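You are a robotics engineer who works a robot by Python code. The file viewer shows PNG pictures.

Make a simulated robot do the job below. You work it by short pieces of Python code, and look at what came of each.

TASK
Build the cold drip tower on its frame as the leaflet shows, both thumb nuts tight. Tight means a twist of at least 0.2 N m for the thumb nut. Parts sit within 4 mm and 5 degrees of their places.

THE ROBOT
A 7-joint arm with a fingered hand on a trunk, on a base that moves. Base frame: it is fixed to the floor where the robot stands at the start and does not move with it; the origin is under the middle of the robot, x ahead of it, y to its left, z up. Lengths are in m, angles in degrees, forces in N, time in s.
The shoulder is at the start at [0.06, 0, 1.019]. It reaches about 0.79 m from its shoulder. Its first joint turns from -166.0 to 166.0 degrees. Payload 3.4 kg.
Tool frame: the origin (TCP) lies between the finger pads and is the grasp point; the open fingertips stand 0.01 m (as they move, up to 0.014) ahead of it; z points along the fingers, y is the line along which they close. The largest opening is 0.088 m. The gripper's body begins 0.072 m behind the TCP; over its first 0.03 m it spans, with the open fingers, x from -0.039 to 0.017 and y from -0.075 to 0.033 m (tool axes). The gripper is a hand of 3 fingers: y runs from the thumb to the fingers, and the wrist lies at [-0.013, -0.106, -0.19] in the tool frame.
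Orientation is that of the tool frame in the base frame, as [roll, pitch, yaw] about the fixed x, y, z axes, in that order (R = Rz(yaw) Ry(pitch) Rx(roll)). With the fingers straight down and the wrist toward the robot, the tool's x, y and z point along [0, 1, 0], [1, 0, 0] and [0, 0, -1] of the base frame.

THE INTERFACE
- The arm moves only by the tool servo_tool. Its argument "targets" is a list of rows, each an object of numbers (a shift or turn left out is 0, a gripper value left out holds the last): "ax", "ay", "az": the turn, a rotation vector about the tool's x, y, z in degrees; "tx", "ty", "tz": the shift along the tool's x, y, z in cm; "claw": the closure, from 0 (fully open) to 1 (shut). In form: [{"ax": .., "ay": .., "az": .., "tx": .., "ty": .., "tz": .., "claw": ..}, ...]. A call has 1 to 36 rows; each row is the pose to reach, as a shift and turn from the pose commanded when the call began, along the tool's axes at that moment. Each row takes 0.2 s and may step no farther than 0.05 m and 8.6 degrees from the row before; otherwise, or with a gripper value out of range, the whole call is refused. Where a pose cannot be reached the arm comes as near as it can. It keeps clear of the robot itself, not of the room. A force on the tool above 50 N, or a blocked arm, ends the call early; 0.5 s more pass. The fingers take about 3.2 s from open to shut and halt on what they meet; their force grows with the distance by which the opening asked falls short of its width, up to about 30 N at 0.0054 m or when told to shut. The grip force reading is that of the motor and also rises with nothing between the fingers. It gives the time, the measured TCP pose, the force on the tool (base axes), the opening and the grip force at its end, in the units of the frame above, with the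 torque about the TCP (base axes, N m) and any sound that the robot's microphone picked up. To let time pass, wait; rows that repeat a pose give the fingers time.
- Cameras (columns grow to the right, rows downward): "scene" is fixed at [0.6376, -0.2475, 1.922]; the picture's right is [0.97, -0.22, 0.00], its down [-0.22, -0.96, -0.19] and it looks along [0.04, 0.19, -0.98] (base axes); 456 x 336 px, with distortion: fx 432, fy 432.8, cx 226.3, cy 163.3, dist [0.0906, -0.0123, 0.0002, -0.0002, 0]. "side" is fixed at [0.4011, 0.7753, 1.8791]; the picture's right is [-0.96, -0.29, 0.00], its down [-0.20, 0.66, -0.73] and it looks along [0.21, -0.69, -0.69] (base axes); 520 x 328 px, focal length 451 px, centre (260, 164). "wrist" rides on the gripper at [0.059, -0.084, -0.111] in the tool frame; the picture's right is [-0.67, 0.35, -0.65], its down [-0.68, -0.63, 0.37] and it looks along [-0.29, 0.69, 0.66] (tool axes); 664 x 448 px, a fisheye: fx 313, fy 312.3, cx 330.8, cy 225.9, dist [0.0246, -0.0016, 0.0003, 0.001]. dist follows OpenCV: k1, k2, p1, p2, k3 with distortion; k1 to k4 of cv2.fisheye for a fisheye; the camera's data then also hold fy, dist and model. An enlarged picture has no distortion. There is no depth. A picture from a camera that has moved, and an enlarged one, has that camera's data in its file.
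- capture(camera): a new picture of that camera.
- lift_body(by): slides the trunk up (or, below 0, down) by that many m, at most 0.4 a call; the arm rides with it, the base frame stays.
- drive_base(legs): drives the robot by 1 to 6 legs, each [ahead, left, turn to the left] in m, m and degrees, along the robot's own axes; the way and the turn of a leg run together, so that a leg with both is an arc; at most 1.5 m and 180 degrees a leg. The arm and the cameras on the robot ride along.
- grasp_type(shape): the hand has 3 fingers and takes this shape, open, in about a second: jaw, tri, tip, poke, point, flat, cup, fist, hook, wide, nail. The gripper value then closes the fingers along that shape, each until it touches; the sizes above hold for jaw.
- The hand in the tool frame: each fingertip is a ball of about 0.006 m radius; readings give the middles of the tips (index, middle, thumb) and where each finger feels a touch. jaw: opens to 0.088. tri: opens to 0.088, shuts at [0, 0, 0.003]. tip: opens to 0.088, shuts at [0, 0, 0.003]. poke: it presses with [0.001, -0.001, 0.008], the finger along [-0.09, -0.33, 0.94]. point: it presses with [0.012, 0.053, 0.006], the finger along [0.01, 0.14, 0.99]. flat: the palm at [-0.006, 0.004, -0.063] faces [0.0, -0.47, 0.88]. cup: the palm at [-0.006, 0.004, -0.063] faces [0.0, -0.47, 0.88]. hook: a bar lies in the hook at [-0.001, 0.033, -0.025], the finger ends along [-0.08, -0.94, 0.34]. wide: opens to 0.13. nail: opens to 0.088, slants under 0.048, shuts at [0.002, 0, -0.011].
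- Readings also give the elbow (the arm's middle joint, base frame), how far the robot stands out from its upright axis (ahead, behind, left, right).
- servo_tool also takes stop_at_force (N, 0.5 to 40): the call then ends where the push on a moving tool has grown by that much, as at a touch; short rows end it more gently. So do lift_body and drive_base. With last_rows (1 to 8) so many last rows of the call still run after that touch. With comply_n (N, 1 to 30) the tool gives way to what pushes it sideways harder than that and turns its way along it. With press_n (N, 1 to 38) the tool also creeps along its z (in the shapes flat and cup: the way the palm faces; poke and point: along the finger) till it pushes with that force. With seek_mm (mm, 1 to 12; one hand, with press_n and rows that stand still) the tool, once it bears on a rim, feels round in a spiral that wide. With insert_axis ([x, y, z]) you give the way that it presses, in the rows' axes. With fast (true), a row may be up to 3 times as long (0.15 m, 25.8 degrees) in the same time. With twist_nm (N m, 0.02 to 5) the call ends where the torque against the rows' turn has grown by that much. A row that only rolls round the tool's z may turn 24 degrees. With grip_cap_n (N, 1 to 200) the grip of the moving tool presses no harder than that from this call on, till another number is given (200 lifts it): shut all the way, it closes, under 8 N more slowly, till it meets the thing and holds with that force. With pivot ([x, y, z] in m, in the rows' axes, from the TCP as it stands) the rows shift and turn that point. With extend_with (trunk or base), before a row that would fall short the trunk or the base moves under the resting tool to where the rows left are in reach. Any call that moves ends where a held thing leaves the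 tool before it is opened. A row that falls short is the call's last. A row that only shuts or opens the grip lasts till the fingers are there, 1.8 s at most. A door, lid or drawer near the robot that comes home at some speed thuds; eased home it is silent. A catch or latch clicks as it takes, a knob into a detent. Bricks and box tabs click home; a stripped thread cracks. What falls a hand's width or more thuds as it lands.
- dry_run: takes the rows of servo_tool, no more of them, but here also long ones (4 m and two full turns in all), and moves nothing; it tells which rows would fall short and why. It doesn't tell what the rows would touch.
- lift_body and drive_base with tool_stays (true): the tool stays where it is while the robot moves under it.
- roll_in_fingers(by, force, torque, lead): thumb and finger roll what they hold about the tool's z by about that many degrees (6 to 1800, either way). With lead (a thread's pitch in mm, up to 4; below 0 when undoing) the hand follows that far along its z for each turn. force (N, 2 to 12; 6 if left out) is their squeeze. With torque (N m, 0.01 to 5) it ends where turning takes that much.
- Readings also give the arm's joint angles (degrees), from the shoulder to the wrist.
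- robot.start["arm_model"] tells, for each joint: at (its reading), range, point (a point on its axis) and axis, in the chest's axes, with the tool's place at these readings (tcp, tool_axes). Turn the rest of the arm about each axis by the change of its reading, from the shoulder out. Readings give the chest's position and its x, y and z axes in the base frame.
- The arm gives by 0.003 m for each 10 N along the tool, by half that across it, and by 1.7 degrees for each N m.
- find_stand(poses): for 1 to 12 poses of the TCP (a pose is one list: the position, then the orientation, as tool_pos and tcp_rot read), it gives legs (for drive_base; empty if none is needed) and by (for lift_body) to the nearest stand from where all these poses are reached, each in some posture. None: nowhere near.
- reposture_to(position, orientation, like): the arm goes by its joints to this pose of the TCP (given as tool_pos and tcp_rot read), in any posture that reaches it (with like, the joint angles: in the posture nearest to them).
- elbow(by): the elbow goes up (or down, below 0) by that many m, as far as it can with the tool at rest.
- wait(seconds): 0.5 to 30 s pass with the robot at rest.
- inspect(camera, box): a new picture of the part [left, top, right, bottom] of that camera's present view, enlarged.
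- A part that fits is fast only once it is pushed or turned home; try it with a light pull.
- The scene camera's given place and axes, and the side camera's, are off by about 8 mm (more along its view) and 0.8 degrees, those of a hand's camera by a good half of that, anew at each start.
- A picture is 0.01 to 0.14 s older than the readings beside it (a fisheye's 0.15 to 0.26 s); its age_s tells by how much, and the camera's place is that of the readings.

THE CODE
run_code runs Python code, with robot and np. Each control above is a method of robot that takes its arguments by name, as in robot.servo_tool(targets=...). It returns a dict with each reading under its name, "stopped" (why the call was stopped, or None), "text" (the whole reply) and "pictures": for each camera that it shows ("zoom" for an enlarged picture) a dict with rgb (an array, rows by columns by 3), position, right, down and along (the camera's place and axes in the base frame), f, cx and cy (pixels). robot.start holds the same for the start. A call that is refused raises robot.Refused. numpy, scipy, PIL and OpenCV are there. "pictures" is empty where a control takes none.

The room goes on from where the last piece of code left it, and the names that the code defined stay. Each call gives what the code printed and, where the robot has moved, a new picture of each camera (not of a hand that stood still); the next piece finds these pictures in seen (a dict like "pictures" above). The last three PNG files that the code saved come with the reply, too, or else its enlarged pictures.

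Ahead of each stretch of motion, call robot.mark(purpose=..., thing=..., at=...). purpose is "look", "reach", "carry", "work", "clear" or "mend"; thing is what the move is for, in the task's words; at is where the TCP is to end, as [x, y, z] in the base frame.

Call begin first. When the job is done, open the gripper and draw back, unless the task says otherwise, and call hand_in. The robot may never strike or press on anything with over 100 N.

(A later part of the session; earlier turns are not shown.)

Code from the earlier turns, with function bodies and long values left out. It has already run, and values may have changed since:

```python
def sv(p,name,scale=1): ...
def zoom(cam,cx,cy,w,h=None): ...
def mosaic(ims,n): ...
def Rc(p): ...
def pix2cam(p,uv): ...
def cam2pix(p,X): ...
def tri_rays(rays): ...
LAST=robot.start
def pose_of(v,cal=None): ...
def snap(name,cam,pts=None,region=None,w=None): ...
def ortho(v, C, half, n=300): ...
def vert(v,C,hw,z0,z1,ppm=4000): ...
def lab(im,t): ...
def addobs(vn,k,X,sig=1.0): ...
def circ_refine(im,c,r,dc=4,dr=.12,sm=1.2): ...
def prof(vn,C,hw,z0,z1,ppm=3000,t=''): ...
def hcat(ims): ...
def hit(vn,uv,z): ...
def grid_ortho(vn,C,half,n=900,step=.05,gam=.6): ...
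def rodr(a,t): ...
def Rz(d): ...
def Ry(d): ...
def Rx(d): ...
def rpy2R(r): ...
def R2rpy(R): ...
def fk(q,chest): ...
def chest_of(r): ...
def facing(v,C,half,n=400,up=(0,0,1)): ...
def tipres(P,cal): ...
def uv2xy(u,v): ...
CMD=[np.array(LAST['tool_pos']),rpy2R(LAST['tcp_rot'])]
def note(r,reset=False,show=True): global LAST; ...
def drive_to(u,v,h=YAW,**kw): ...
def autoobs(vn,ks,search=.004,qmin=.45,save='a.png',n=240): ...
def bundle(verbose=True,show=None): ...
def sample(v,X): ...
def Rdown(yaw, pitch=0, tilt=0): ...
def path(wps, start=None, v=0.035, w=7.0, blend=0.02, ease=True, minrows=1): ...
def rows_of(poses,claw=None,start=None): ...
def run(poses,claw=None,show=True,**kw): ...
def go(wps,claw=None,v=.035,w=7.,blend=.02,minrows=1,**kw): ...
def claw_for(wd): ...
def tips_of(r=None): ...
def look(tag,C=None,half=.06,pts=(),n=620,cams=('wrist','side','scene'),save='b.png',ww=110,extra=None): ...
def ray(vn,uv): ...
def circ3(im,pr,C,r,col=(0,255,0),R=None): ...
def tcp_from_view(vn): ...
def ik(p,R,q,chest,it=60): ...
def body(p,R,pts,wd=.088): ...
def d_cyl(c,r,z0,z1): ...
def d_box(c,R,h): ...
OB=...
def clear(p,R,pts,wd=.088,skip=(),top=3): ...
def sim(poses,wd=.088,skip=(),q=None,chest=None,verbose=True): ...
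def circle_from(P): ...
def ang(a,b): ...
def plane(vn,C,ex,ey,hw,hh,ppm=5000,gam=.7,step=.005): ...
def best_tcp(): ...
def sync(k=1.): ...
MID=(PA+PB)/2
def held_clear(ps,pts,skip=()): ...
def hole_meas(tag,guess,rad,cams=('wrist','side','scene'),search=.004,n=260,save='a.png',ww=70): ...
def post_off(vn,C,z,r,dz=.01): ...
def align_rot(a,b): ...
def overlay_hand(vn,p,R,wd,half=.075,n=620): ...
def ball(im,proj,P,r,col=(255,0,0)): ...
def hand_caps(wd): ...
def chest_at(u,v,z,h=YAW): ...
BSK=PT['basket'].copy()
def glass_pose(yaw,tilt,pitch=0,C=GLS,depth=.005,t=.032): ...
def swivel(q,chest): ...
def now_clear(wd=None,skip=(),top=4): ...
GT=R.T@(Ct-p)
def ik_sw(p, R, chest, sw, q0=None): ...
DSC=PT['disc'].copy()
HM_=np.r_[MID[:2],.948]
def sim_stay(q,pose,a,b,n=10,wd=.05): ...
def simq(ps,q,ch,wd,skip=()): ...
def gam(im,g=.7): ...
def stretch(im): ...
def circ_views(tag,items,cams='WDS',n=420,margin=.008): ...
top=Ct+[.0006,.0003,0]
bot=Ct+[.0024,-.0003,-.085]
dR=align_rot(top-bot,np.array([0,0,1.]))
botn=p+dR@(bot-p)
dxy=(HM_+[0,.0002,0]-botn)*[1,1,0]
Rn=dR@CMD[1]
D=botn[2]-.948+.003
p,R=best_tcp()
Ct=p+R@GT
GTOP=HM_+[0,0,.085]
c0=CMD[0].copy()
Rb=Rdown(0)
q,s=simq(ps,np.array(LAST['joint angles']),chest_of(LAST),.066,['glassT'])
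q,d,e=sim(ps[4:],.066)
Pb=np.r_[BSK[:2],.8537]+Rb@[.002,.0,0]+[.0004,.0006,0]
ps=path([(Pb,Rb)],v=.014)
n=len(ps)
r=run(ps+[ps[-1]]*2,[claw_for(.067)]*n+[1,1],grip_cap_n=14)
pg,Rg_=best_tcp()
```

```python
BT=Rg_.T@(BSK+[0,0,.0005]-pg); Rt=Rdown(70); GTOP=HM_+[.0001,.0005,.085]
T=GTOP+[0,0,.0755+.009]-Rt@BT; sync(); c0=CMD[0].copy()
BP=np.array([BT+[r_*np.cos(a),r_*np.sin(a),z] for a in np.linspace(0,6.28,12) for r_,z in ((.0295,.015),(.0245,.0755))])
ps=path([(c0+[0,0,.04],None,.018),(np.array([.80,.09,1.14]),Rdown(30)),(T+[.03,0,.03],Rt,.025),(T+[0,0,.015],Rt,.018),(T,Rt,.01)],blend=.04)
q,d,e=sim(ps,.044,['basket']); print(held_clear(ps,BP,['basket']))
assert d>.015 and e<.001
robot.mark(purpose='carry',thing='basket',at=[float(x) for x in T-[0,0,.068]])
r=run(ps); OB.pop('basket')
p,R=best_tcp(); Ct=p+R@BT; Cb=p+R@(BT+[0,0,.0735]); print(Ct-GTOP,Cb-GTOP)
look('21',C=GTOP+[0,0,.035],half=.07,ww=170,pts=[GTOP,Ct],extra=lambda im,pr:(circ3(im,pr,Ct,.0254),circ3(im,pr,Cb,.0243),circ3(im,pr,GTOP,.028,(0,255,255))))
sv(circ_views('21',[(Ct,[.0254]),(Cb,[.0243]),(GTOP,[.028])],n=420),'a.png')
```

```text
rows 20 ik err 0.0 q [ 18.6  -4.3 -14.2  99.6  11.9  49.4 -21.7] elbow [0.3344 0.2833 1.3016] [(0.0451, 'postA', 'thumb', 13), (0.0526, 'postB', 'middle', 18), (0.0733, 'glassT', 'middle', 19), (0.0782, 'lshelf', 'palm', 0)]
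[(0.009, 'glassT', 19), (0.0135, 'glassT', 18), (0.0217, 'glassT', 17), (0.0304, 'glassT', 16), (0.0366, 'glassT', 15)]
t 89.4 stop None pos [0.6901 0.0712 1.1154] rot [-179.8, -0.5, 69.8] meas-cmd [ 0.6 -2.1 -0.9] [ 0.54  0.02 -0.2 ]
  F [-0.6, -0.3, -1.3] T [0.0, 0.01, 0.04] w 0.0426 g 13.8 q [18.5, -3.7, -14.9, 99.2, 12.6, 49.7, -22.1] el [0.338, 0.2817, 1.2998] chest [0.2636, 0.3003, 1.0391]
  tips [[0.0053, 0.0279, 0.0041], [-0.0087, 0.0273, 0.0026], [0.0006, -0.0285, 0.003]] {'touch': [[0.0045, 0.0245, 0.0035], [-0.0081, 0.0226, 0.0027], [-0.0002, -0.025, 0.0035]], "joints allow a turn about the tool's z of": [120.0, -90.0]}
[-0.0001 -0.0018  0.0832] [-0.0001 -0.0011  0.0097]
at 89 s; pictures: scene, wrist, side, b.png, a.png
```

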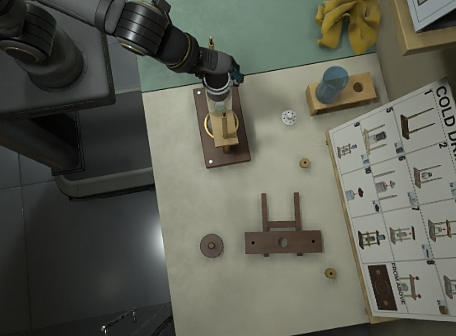

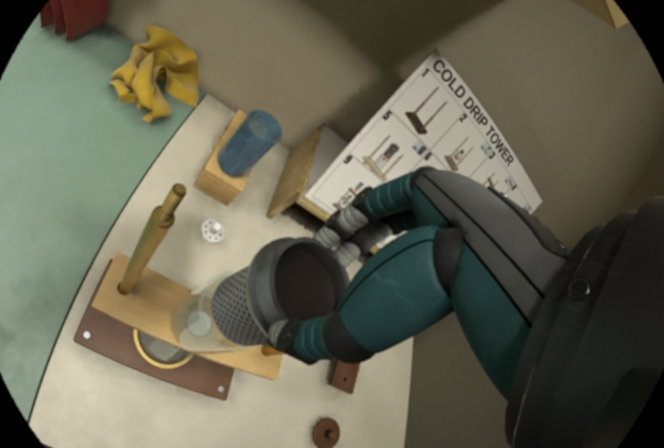

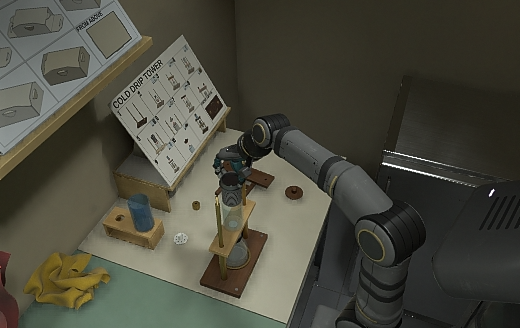

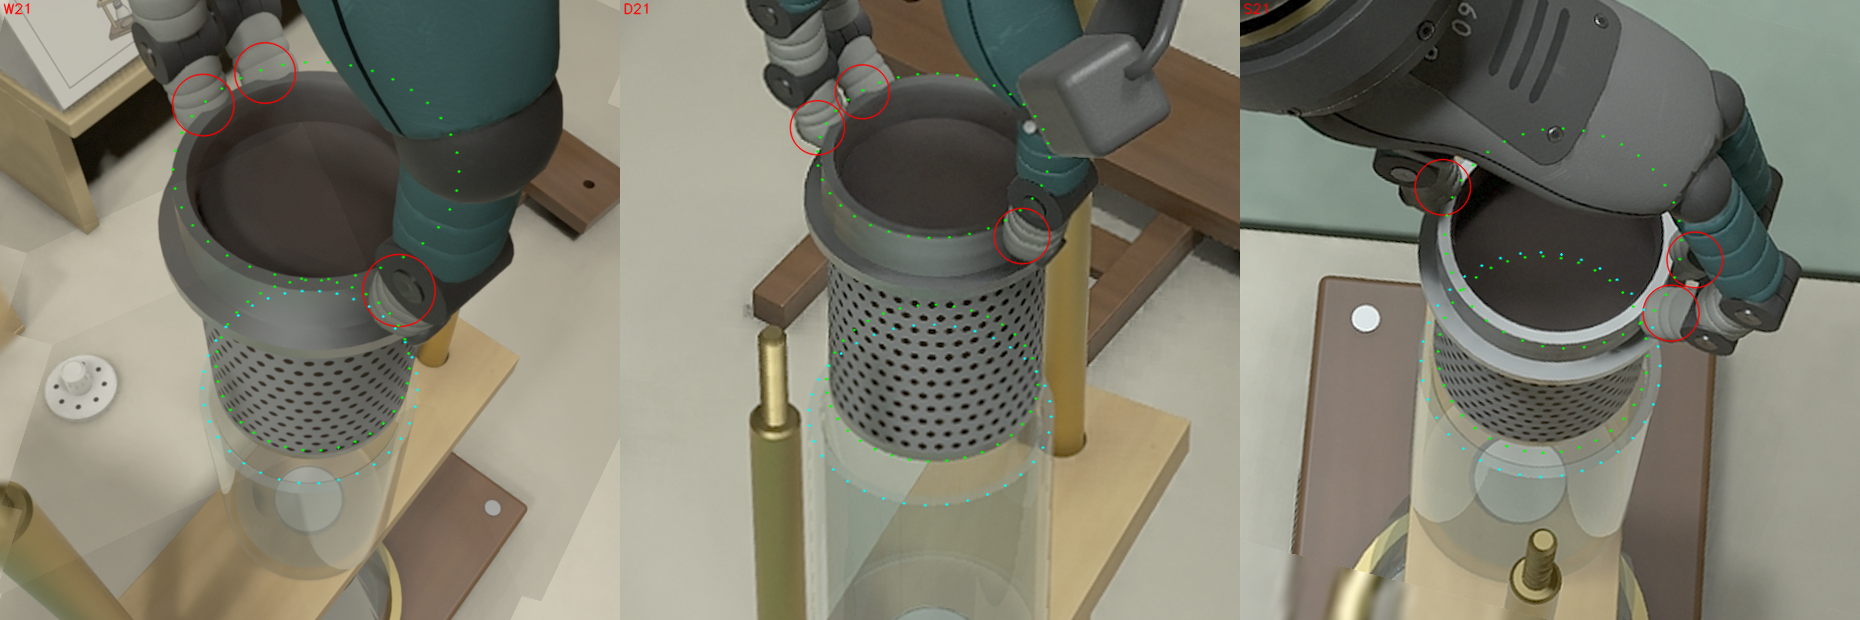

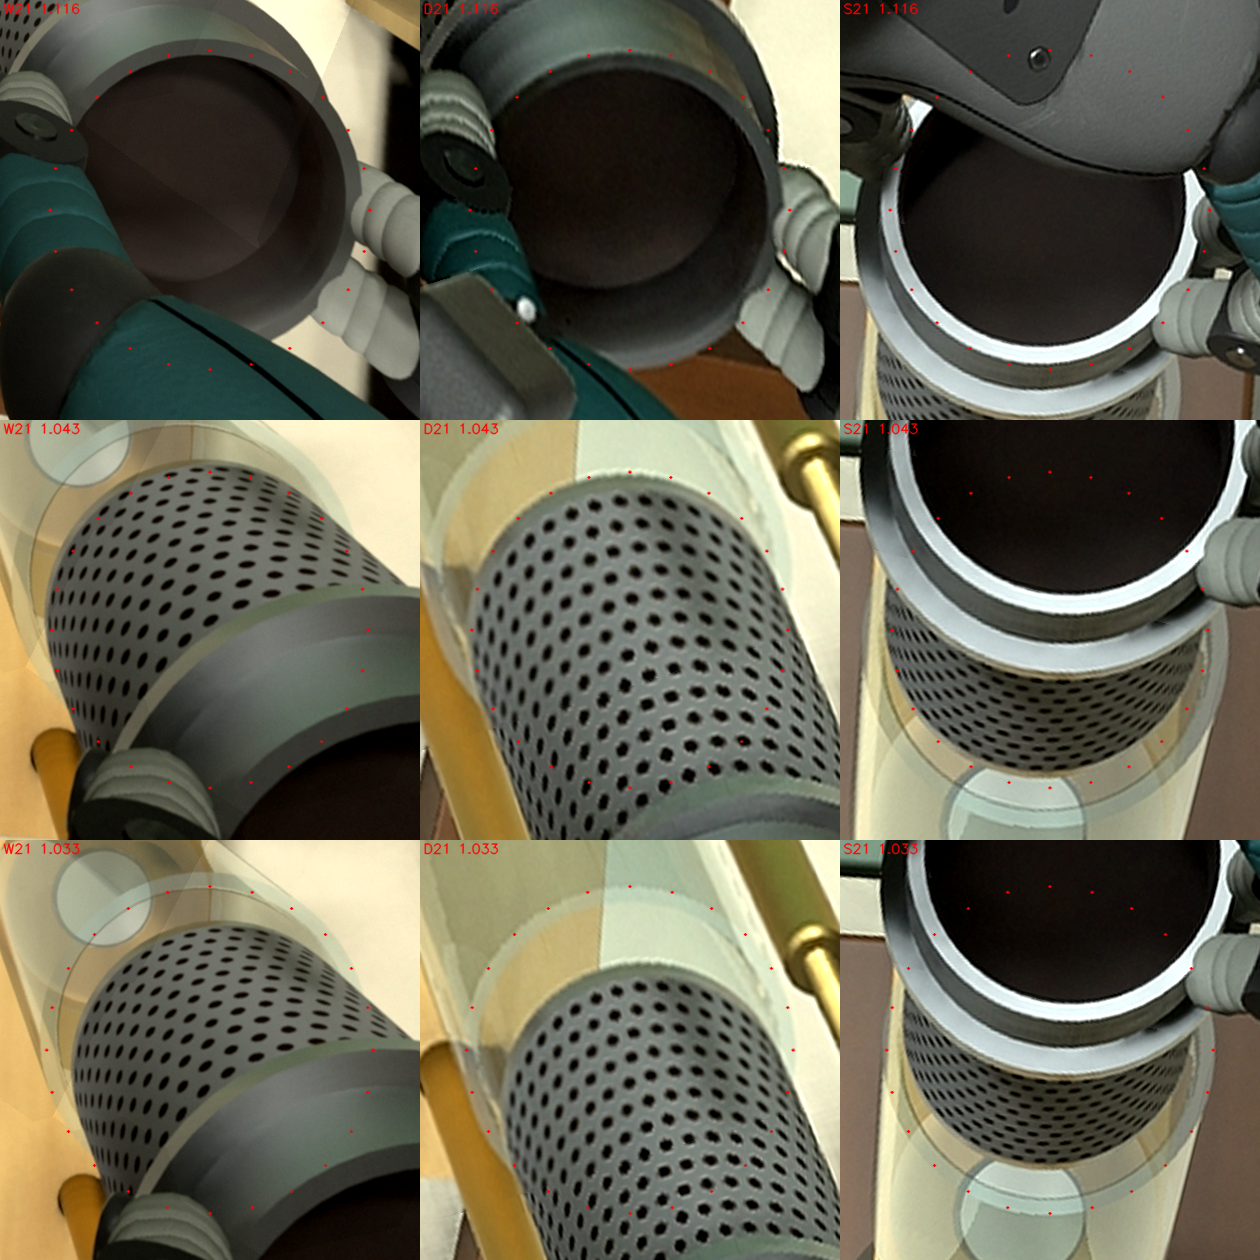

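```python
c0=CMD[0].copy(); Rn=align_rot(np.array([-.0006,-.0005,.0735]),np.array([0,0,1.]))@CMD[1]; dxy=np.array([.0014,.0008,0]); D=Ct[2]+.0007-1.050+.003
ps=[(c0+dxy*min(1,b/.003)+[0,0,-b],Rn) for b in (.002,.005,.009,.013,.018,.026,.035,.044,.053,D-.01,D-.0055,D-.0025,D)]
r=run(ps,stop_at_force=4)
p,R=best_tcp(); Ct=p+R@BT; print(Ct)
BTOP=GTOP+[0,0,.017]
look('22',C=GTOP,half=.07,ww=170,pts=[GTOP,Ct],extra=lambda im,pr:(circ3(im,pr,BTOP,.0254),))
```

```text
t 93.0 stop None pos [0.6912 0.0726 1.0465] rot [-179.5, 0.1, 69.7] meas-cmd [ 0.3 -1.5  0.1] [ 0.47  0.04 -0.3 ]
  F [-0.4, 0.5, 1.5] T [-0.02, -0.03, 0.01] w 0.0424 g 13.9 q [18.0, -2.0, -14.9, 110.0, 15.2, 37.6, -25.7] el [0.3452, 0.2789, 1.297] chest [0.2643, 0.2991, 1.0391]
  tips [[0.0056, 0.0283, 0.0034], [-0.0087, 0.0273, 0.0026], [0.0006, -0.0285, 0.003]] {'touch': [[0.0048, 0.0244, 0.003], [-0.0078, 0.0239, 0.0028], [-0.0001, -0.0251, 0.0037]], "joints allow a turn about the tool's z of": [140.0, -110.0]}
[0.6915 0.0709 1.0475]
at 93 s; pictures: scene, wrist, side, b.png
```

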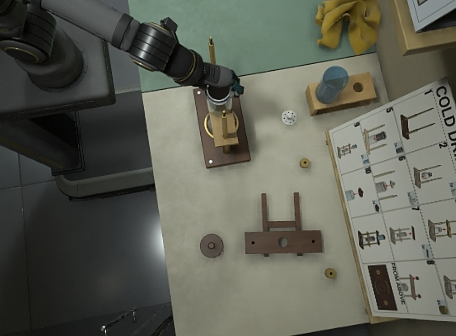

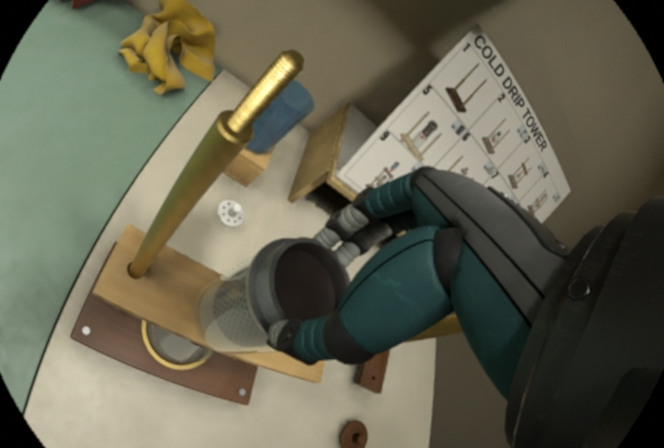

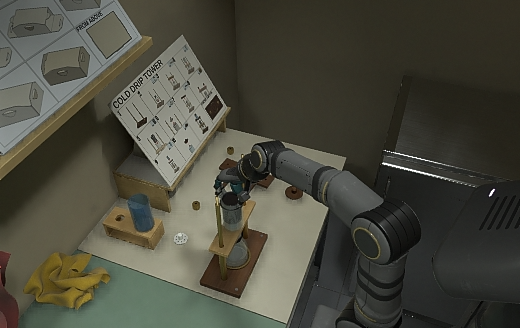

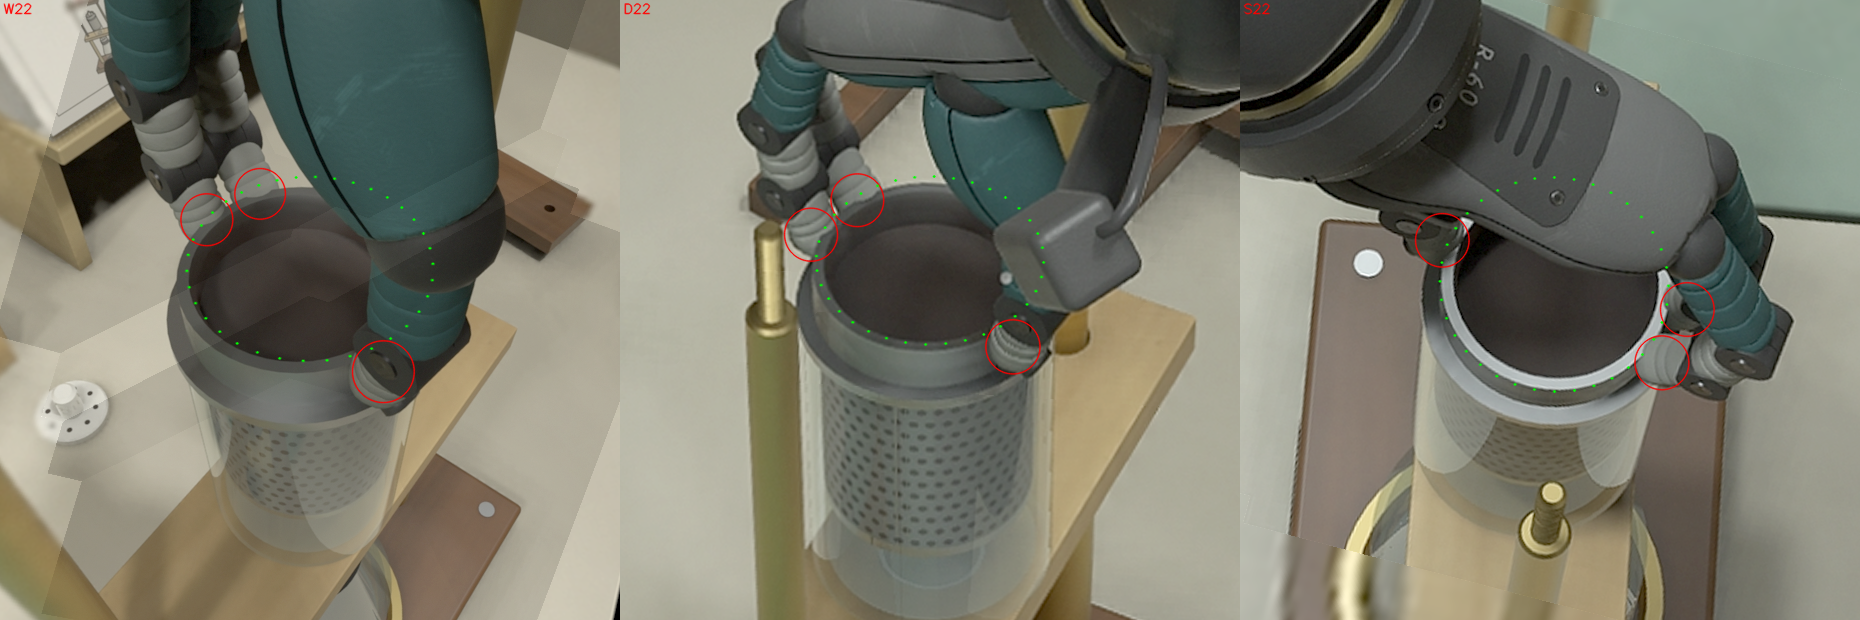

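```python
sync(); OB['glassT']=d_cyl(MID,.0295,.948,1.05); c0=CMD[0].copy()
up=path([(c0+[0,0,.03],None,.015),(c0+[0.01,0,.10],None,.028)])
q1,s=simq(up,np.array(LAST['joint angles']),chest_of(LAST),.066,['glassT']); print(s)
def disc_path(yaw,tilt,start=None):
    Rd=Rdown(yaw,0,tilt); Pd=np.r_[DSC[:2],DSC[2]-.007]-Rd@[0,0,.003]
    return Pd,Rd,path([(Pd+[-.04,.03,.30],Rdown(yaw+15,0,tilt)),(Pd+[-.01,.025,.14],Rd),(Pd+[0,0,.06],Rd,.028),(Pd+[0,0,.03],Rd,.018)],start=start,blend=.04)
for yaw,tilt in ((-10,15),(-15,20),(-20,24),(-25,28)):
    Pd,Rd,ps=disc_path(yaw,tilt,up[-1]); q,s=simq(ps+[(Pd,Rd)],q1,chest_of(LAST),.04); print(yaw,tilt,s)
robot.mark(purpose='clear',thing='basket',at=[float(x) for x in up[-1][0]])
r=run([tuple(CMD)]+up,claw_for(.064))
robot.mark(purpose='reach',thing='disc',at=[float(x) for x in Pd])
r=note(robot.grasp_type(shape='tip'))
look('23',C=GTOP+[0,0,.04],half=.1,ww=170,pts=[GTOP],extra=lambda im,pr:(circ3(im,pr,BTOP,.0254),))
```

```text
(0.0427, 'postB', 'palm') j6min 39 j7 -25..-19 j4 91..109 step 5 sw -0.5
-10 15 (0.0221, 'postA', 'fore') j6min 44 j7 -14..114 j4 63..91 step 11 sw 16.6
-15 20 (0.026, 'postA', 'fore') j6min 43 j7 -14..125 j4 65..92 step 12 sw 16.1
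-20 24 (0.0307, 'postA', 'fore') j6min 44 j7 -14..135 j4 66..93 step 12 sw 15.1
-25 28 (0.033, 'tank', 'cam') j6min 43 j7 -14..145 j4 66..94 step 12 sw 13.5
t 95.6 stop None pos [0.7013 0.0724 1.1454] rot [-179.4, 0.1, 69.7] meas-cmd [-0.3 -0.9 -0.9] [ 0.05  0.15 -0.06]
  F [0.2, 0.2, -1.1] T [0.01, -0.01, -0.02] w 0.0633 g 0.1 q [17.8, -1.2, -14.3, 91.0, 10.8, 55.3, -19.0] el [0.3459, 0.2758, 1.301] chest [0.2644, 0.2992, 1.0391]
  tips [[0.0048, 0.0382, 0.0032], [-0.0092, 0.0373, 0.0033], [0.0002, -0.0389, 0.0032]] {"joints allow a turn about the tool's z of": [110.0, -90.0]}
t 96.5 stop None pos [0.7013 0.0723 1.1451] rot [-179.5, 0.0, 69.7] meas-cmd [-0.3 -1.  -1.2] [ 0.11  0.02 -0.06]
  F [-0.7, 0.3, -0.4] T [-0.01, -0.02, 0.01] w 0.0815 g 0.0 q [17.8, -1.2, -14.3, 91.0, 10.9, 55.2, -19.1] el [0.3459, 0.2758, 1.301] chest [0.2643, 0.2992, 1.0391]
  tips [[-0.0009, 0.0478, 0.0016], [-0.0069, -0.0032, -0.0389], [-0.0006, -0.0501, 0.001]] {}
at 97 s; pictures: scene, wrist, side, b.png
```

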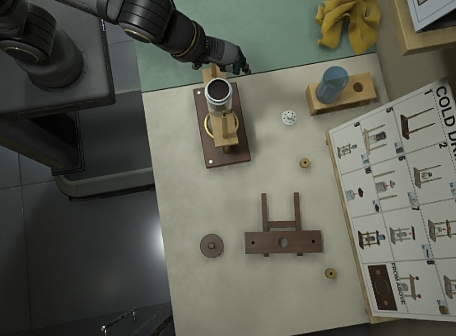

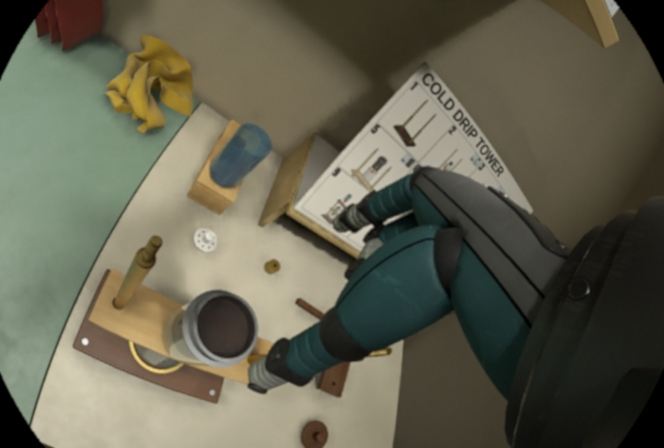

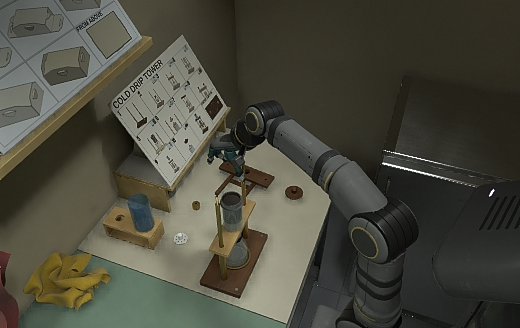

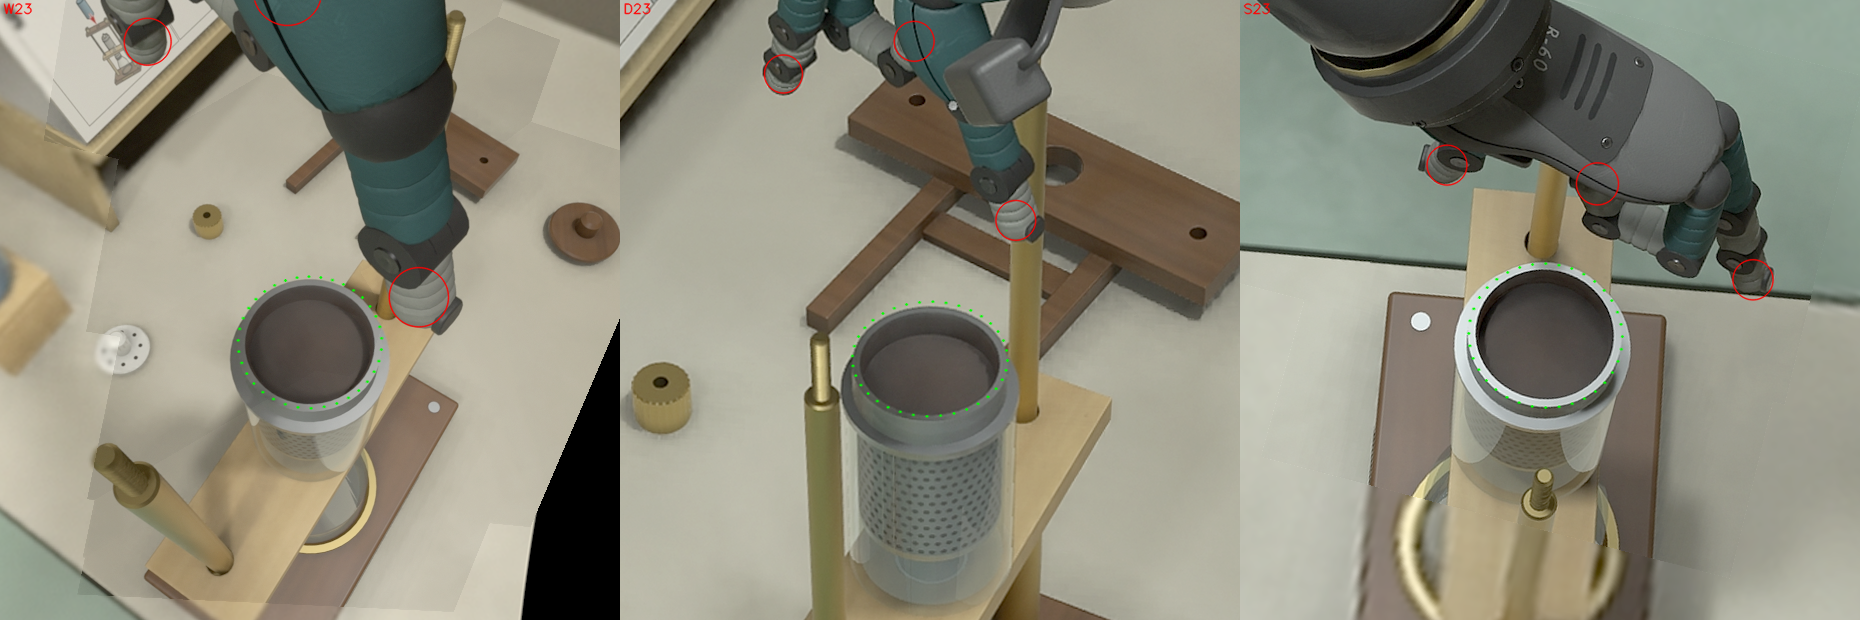

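```python
H=hole_meas('23b',dict(B=BTOP),dict(B=.0228),search=.003,ww=130); BTOP2,e=tri_rays([H[c,'B'] for c in 'WDS']); print(BTOP2,BTOP2-BTOP,e)
sync(); Pd,Rd,ps=disc_path(-17,21); q,d,e=sim(ps,.05); assert d>.018 and e<.001
n1=len(ps)
r=run(ps,claw_for(.032)); print(now_clear())
look('24',C=DSC+[0,0,.005],half=.045,ww=120,pts=[DSC],extra=lambda im,pr:(circ3(im,pr,DSC,.006),circ3(im,pr,np.r_[DSC[:2],.786],.021)))
sv(hcat([prof(vn,DSC,.03,.765,.825,7000) for vn in ('W7','W20','W19','W24')]),'a.png')
```

```text
W23b B [-0.45  1.1 ] r 22.82 q 1.3
D23b B [-0.71  1.85] r 22.84 q 0.96
S23b B [-0.3   0.39] r 22.84 q 1.95
[0.6892 0.0717 1.0489] [-0.0002  0.0008 -0.0011] [np.float64(0.00011574908640957204), np.float64(9.637689652225456e-05), np.float64(4.7653121775579345e-05)]
rows 22 ik err 0.0 q [  0.   59.  -17.4  66.3 -34.6  46.1 125.5] elbow [0.5639 0.2696 1.1456] [(0.0279, 'postA', 'fore', 19), (0.0333, 'tank', 'cam', 21), (0.0602, 'postB', 'middle', 0), (0.068, 'lshelf', 'fore', 21)]
t 101.7 stop None pos [0.8704 0.0483 0.83  ] rot [179.7, -21.1, -16.7] meas-cmd [-0.1  1.  -2.1] [-0.3  -0.01  0.19]
  F [0.0, 0.9, 0.1] T [0.01, -0.03, -0.03] w 0.0327 g 0.1 q [-0.1, 59.0, -17.5, 66.6, -35.0, 45.8, 125.8] el [0.5651, 0.2717, 1.1464] chest [0.2654, 0.2999, 1.0405]
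  tips [[-0.0004, 0.0223, 0.003], [-0.0077, -0.0042, -0.0389], [-0.0001, -0.0223, 0.0011]] {"joints allow a turn about the tool's z of": [30.0, -180.0]}
[(0.0301, 'postA', 'fore'), (0.034, 'tank', 'cam'), (0.0684, 'lshelf', 'fore'), (0.0768, 'leaflet', 'index')]
at 102 s; pictures: scene, wrist, side, b.png, a.png
```

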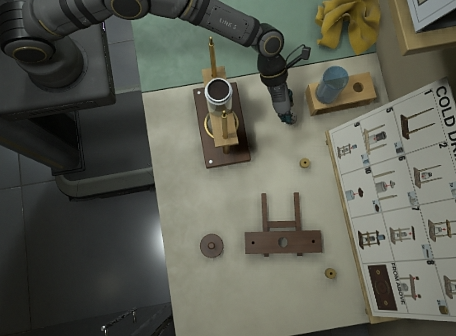

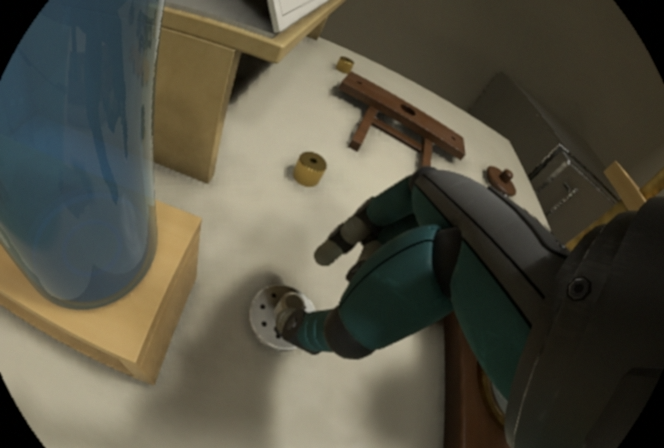

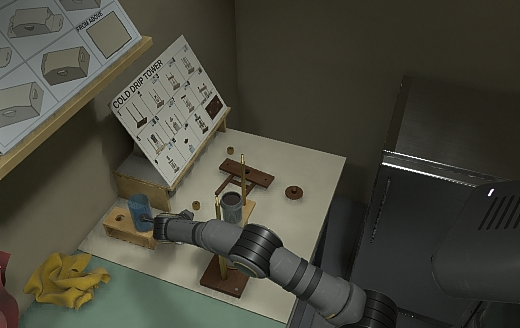

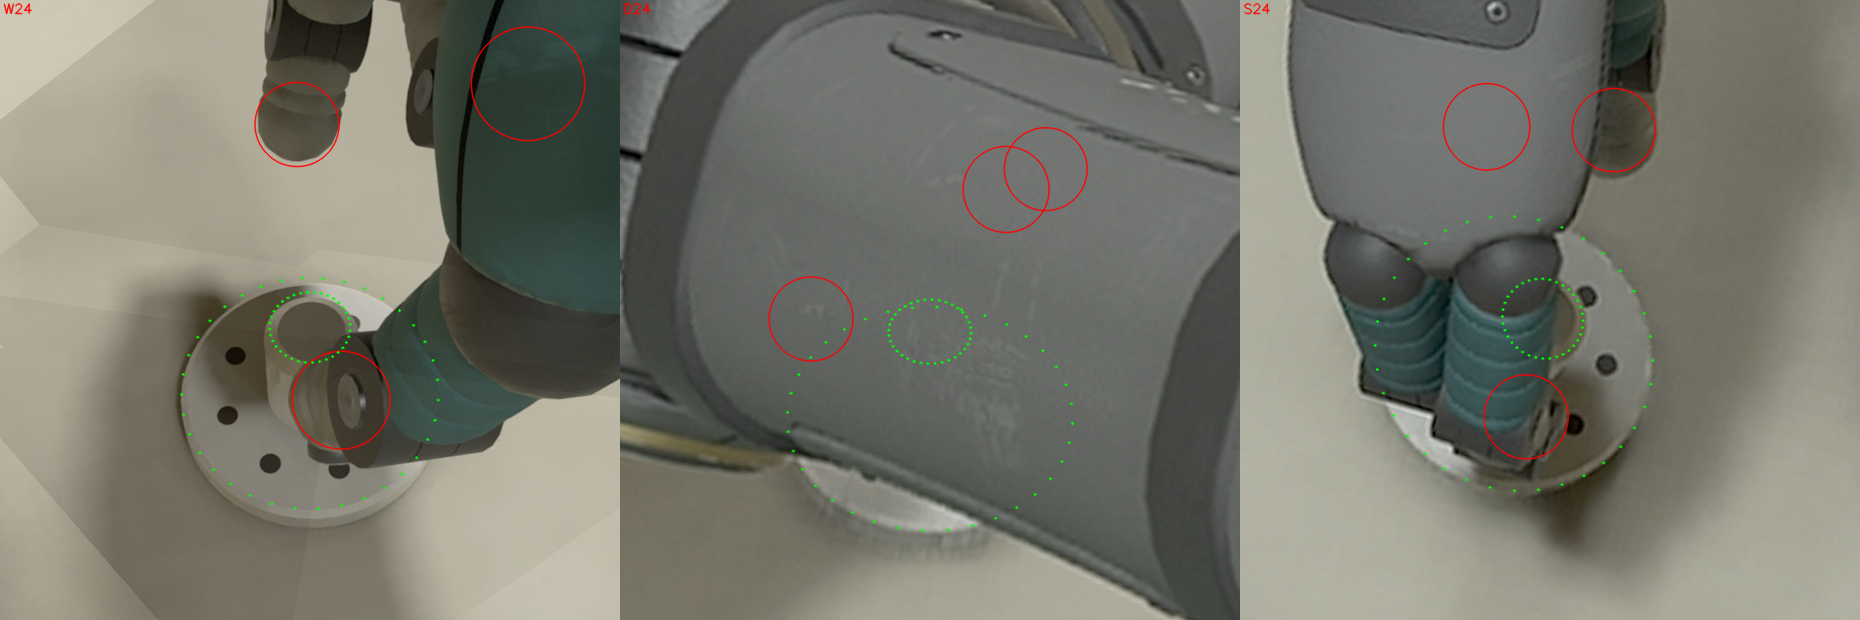

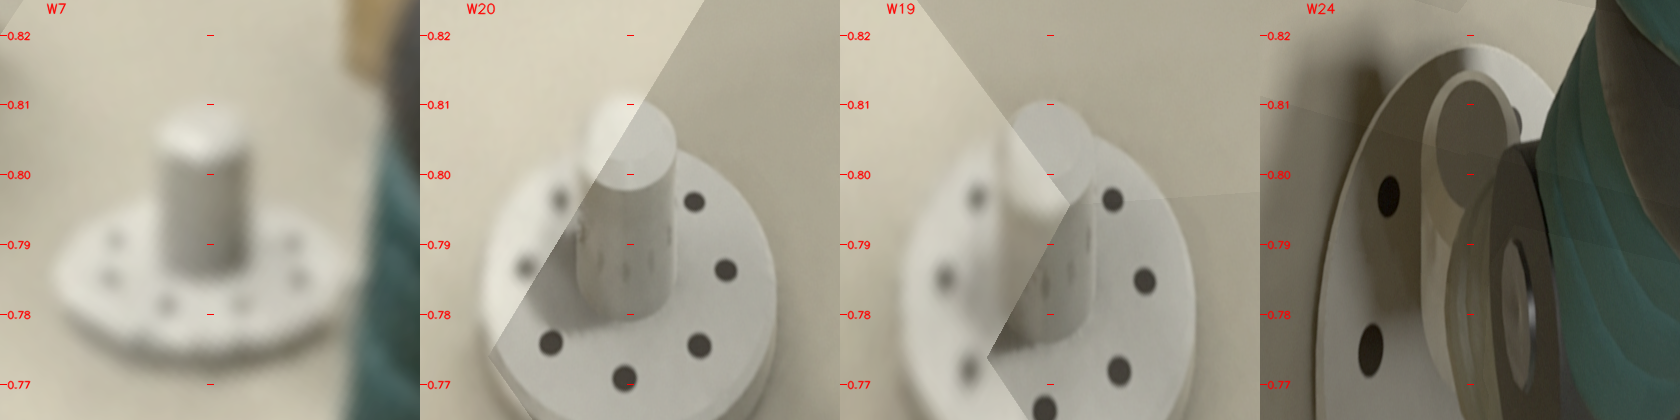

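```python
sync(); Pd=np.r_[DSC[:2],DSC[2]-.0068]+[.0002,.0003,0]-Rd@[0,0,.003]
ps=path([(Pd,Rd)],v=.013); n=len(ps); sim(ps,.032)
r=run(ps+[ps[-1]]*2,[claw_for(.032)]*n+[1,1],grip_cap_n=8)
pg,Rg_=best_tcp(); print(pg)
look('25',C=DSC,half=.045,ww=120,pts=[DSC],extra=lambda im,pr:(circ3(im,pr,DSC,.006),circ3(im,pr,np.r_[DSC[:2],.786],.021)))
DT=Rg_.T@(DSC-pg)
for yaw in (20,35,50,65):
    R_=Rdown(yaw,0,21); print(yaw,clear(BTOP2+[0,0,.013]-R_@DT,R_,None,.03,['glassT']))
```

```text
rows 4 ik err 0.0 q [ -0.   63.  -17.8  65.3 -35.1  43.9 128.1] elbow [0.572  0.2699 1.1296] [(0.03, 'tank', 'cam', 3), (0.0308, 'postA', 'fore', 0), (0.0495, 'lshelf', 'fore', 3), (0.0767, 'postAl', 'fore', 3)]
t 105.6 stop None pos [0.8701 0.0459 0.8033] rot [179.8, -21.1, -16.7] meas-cmd [-0.6 -1.7  1. ] [-0.21 -0.04  0.23]
  F [0.3, -0.5, 0.5] T [0.02, -0.02, -0.01] w 0.0116 g 8.3 q [-0.2, 62.9, -18.1, 65.4, -35.0, 43.8, 127.8] el [0.5678, 0.2699, 1.1304] chest [0.2654, 0.3, 1.0405]
  tips [[0.0008, 0.0086, 0.0027], [-0.0067, -0.0031, -0.0485], [-0.001, -0.0123, 0.0021]] {'mean force': [-0.01, -0.07, -0.21], 'touch': [[0.0013, 0.0068, 0.0026], None, [-0.0005, -0.0082, 0.0023]], "joints allow a turn about the tool's z of": [30.0, -180.0]}
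[0.8706 0.0467 0.8034]
20 [(0.0134, 'postB', 'middle'), (0.0383, 'postA', 'thumb'), (0.0978, 'lshelf', 'middle')]
35 [(0.0162, 'postB', 'middle'), (0.0445, 'postA', 'thumb'), (0.0978, 'lshelf', 'middle')]
50 [(0.0175, 'postB', 'palm'), (0.0515, 'postA', 'thumb'), (0.0978, 'lshelf', 'middle')]
65 [(0.0148, 'postB', 'palm'), (0.0571, 'postA', 'thumb'), (0.0978, 'lshelf', 'middle')]
at 106 s; pictures: scene, wrist, side, b.png
```

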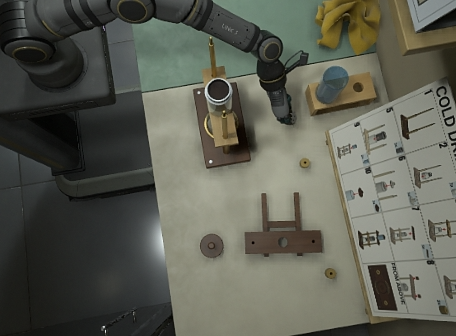

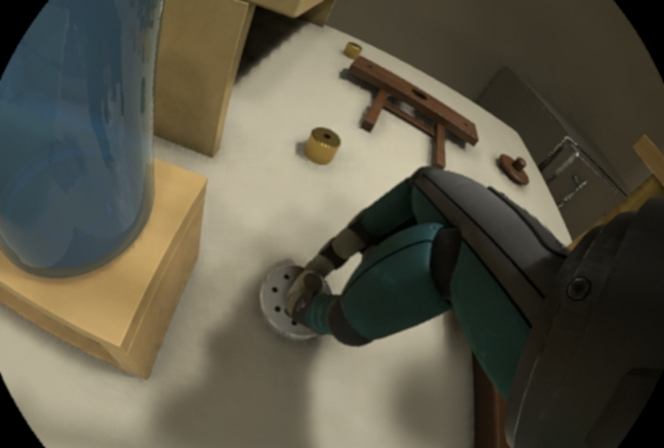

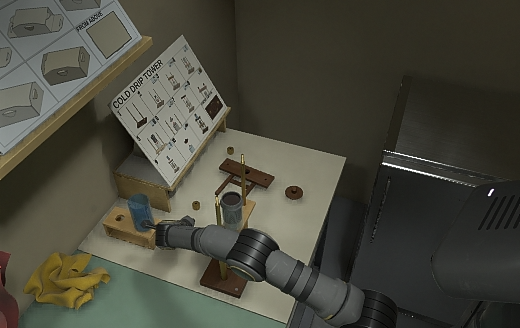

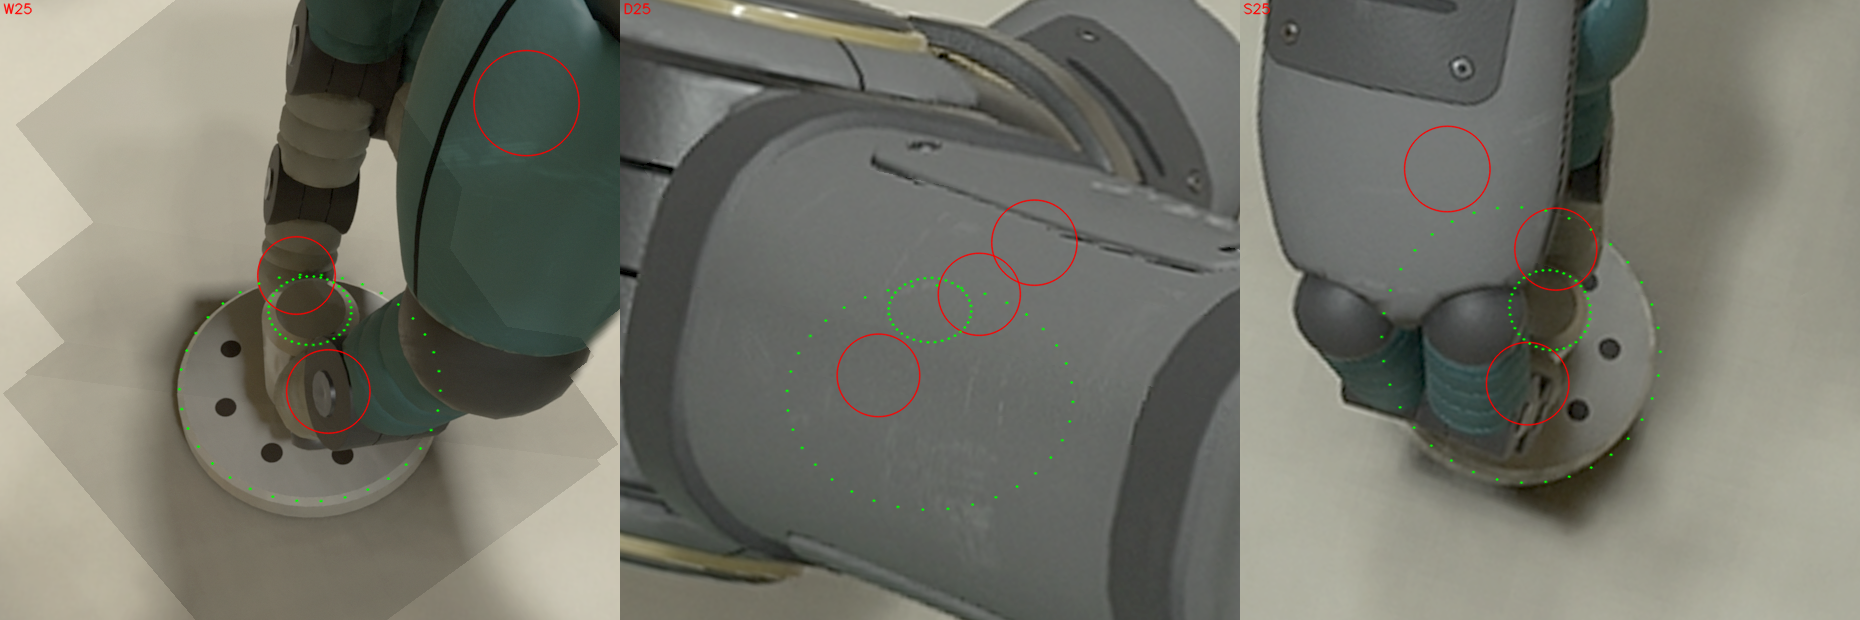

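```python
sync(); c0=CMD[0].copy(); Rt=Rdown(45,0,21); T=BTOP2+[0,0,.032]-Rt@DT
ps=path([(c0+[0,0,.035],None,.015),(c0+[-.01,.025,.14],None),(c0+[-.05,.03,.31],Rdown(0,0,21)),(T+[.02,0,.065],Rt,.03),(T+[0,0,.025],Rt,.02),(T,Rt,.012)],blend=.04)
q,d,e=sim(ps,.014); assert d>.014 and e<.001
robot.mark(purpose='carry',thing='disc',at=[float(x) for x in T-[0,0,.019]])
r=run(ps); print(now_clear())
p,R=best_tcp(); Ct=p+R@DT; Cb=Ct-[0,0,.0205]; print(Ct-BTOP2)
look('26',C=BTOP2+[0,0,.015],half=.045,ww=130,pts=[BTOP2,Ct],extra=lambda im,pr:(circ3(im,pr,Ct,.006),circ3(im,pr,Cb,.021),circ3(im,pr,BTOP2,.0228,(0,255,255))))
sv(circ_views('26',[(Cb,[.021]),(BTOP2,[.0228])],n=480),'a.png')
```

```text
rows 23 ik err 0.0 q [ 15.7  -7.5 -20.8 113.   19.6  36.   -0.8] elbow [0.32   0.2851 1.3032] [(0.0148, 'glassT', 'middle', 22), (0.0178, 'postB', 'middle', 22), (0.0298, 'postA', 'fore', 1), (0.0299, 'tank', 'cam', 0)]
t 111.0 stop None pos [0.6897 0.0685 1.0794] rot [-179.8, -20.9, 44.4] meas-cmd [ 0.6 -2.2  1.4] [ 0.06  0.2  -0.53]
  F [-0.3, 0.3, -0.4] T [0.01, 0.02, -0.03] w 0.0118 g 8.0 q [14.7, -7.1, -21.7, 112.2, 18.9, 36.4, 0.5] el [0.3199, 0.2843, 1.3015] chest [0.2631, 0.2998, 1.0389]
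  tips [[0.0008, 0.0086, 0.0027], [-0.0067, -0.0021, -0.0487], [0.0, -0.0122, 0.0021]] {'touch': [[0.0017, 0.0055, 0.0029], None, [0.0007, -0.0073, 0.0016]], "joints allow a turn about the tool's z of": [120.0, -130.0]}
[(0.0156, 'postB', 'middle'), (0.0162, 'glassT', 'middle'), (0.0528, 'postA', 'thumb'), (0.1182, 'lshelf', 'middle')]
[ 0.0003 -0.0016  0.0325]
at 111 s; pictures: scene, wrist, side, b.png, a.png
```

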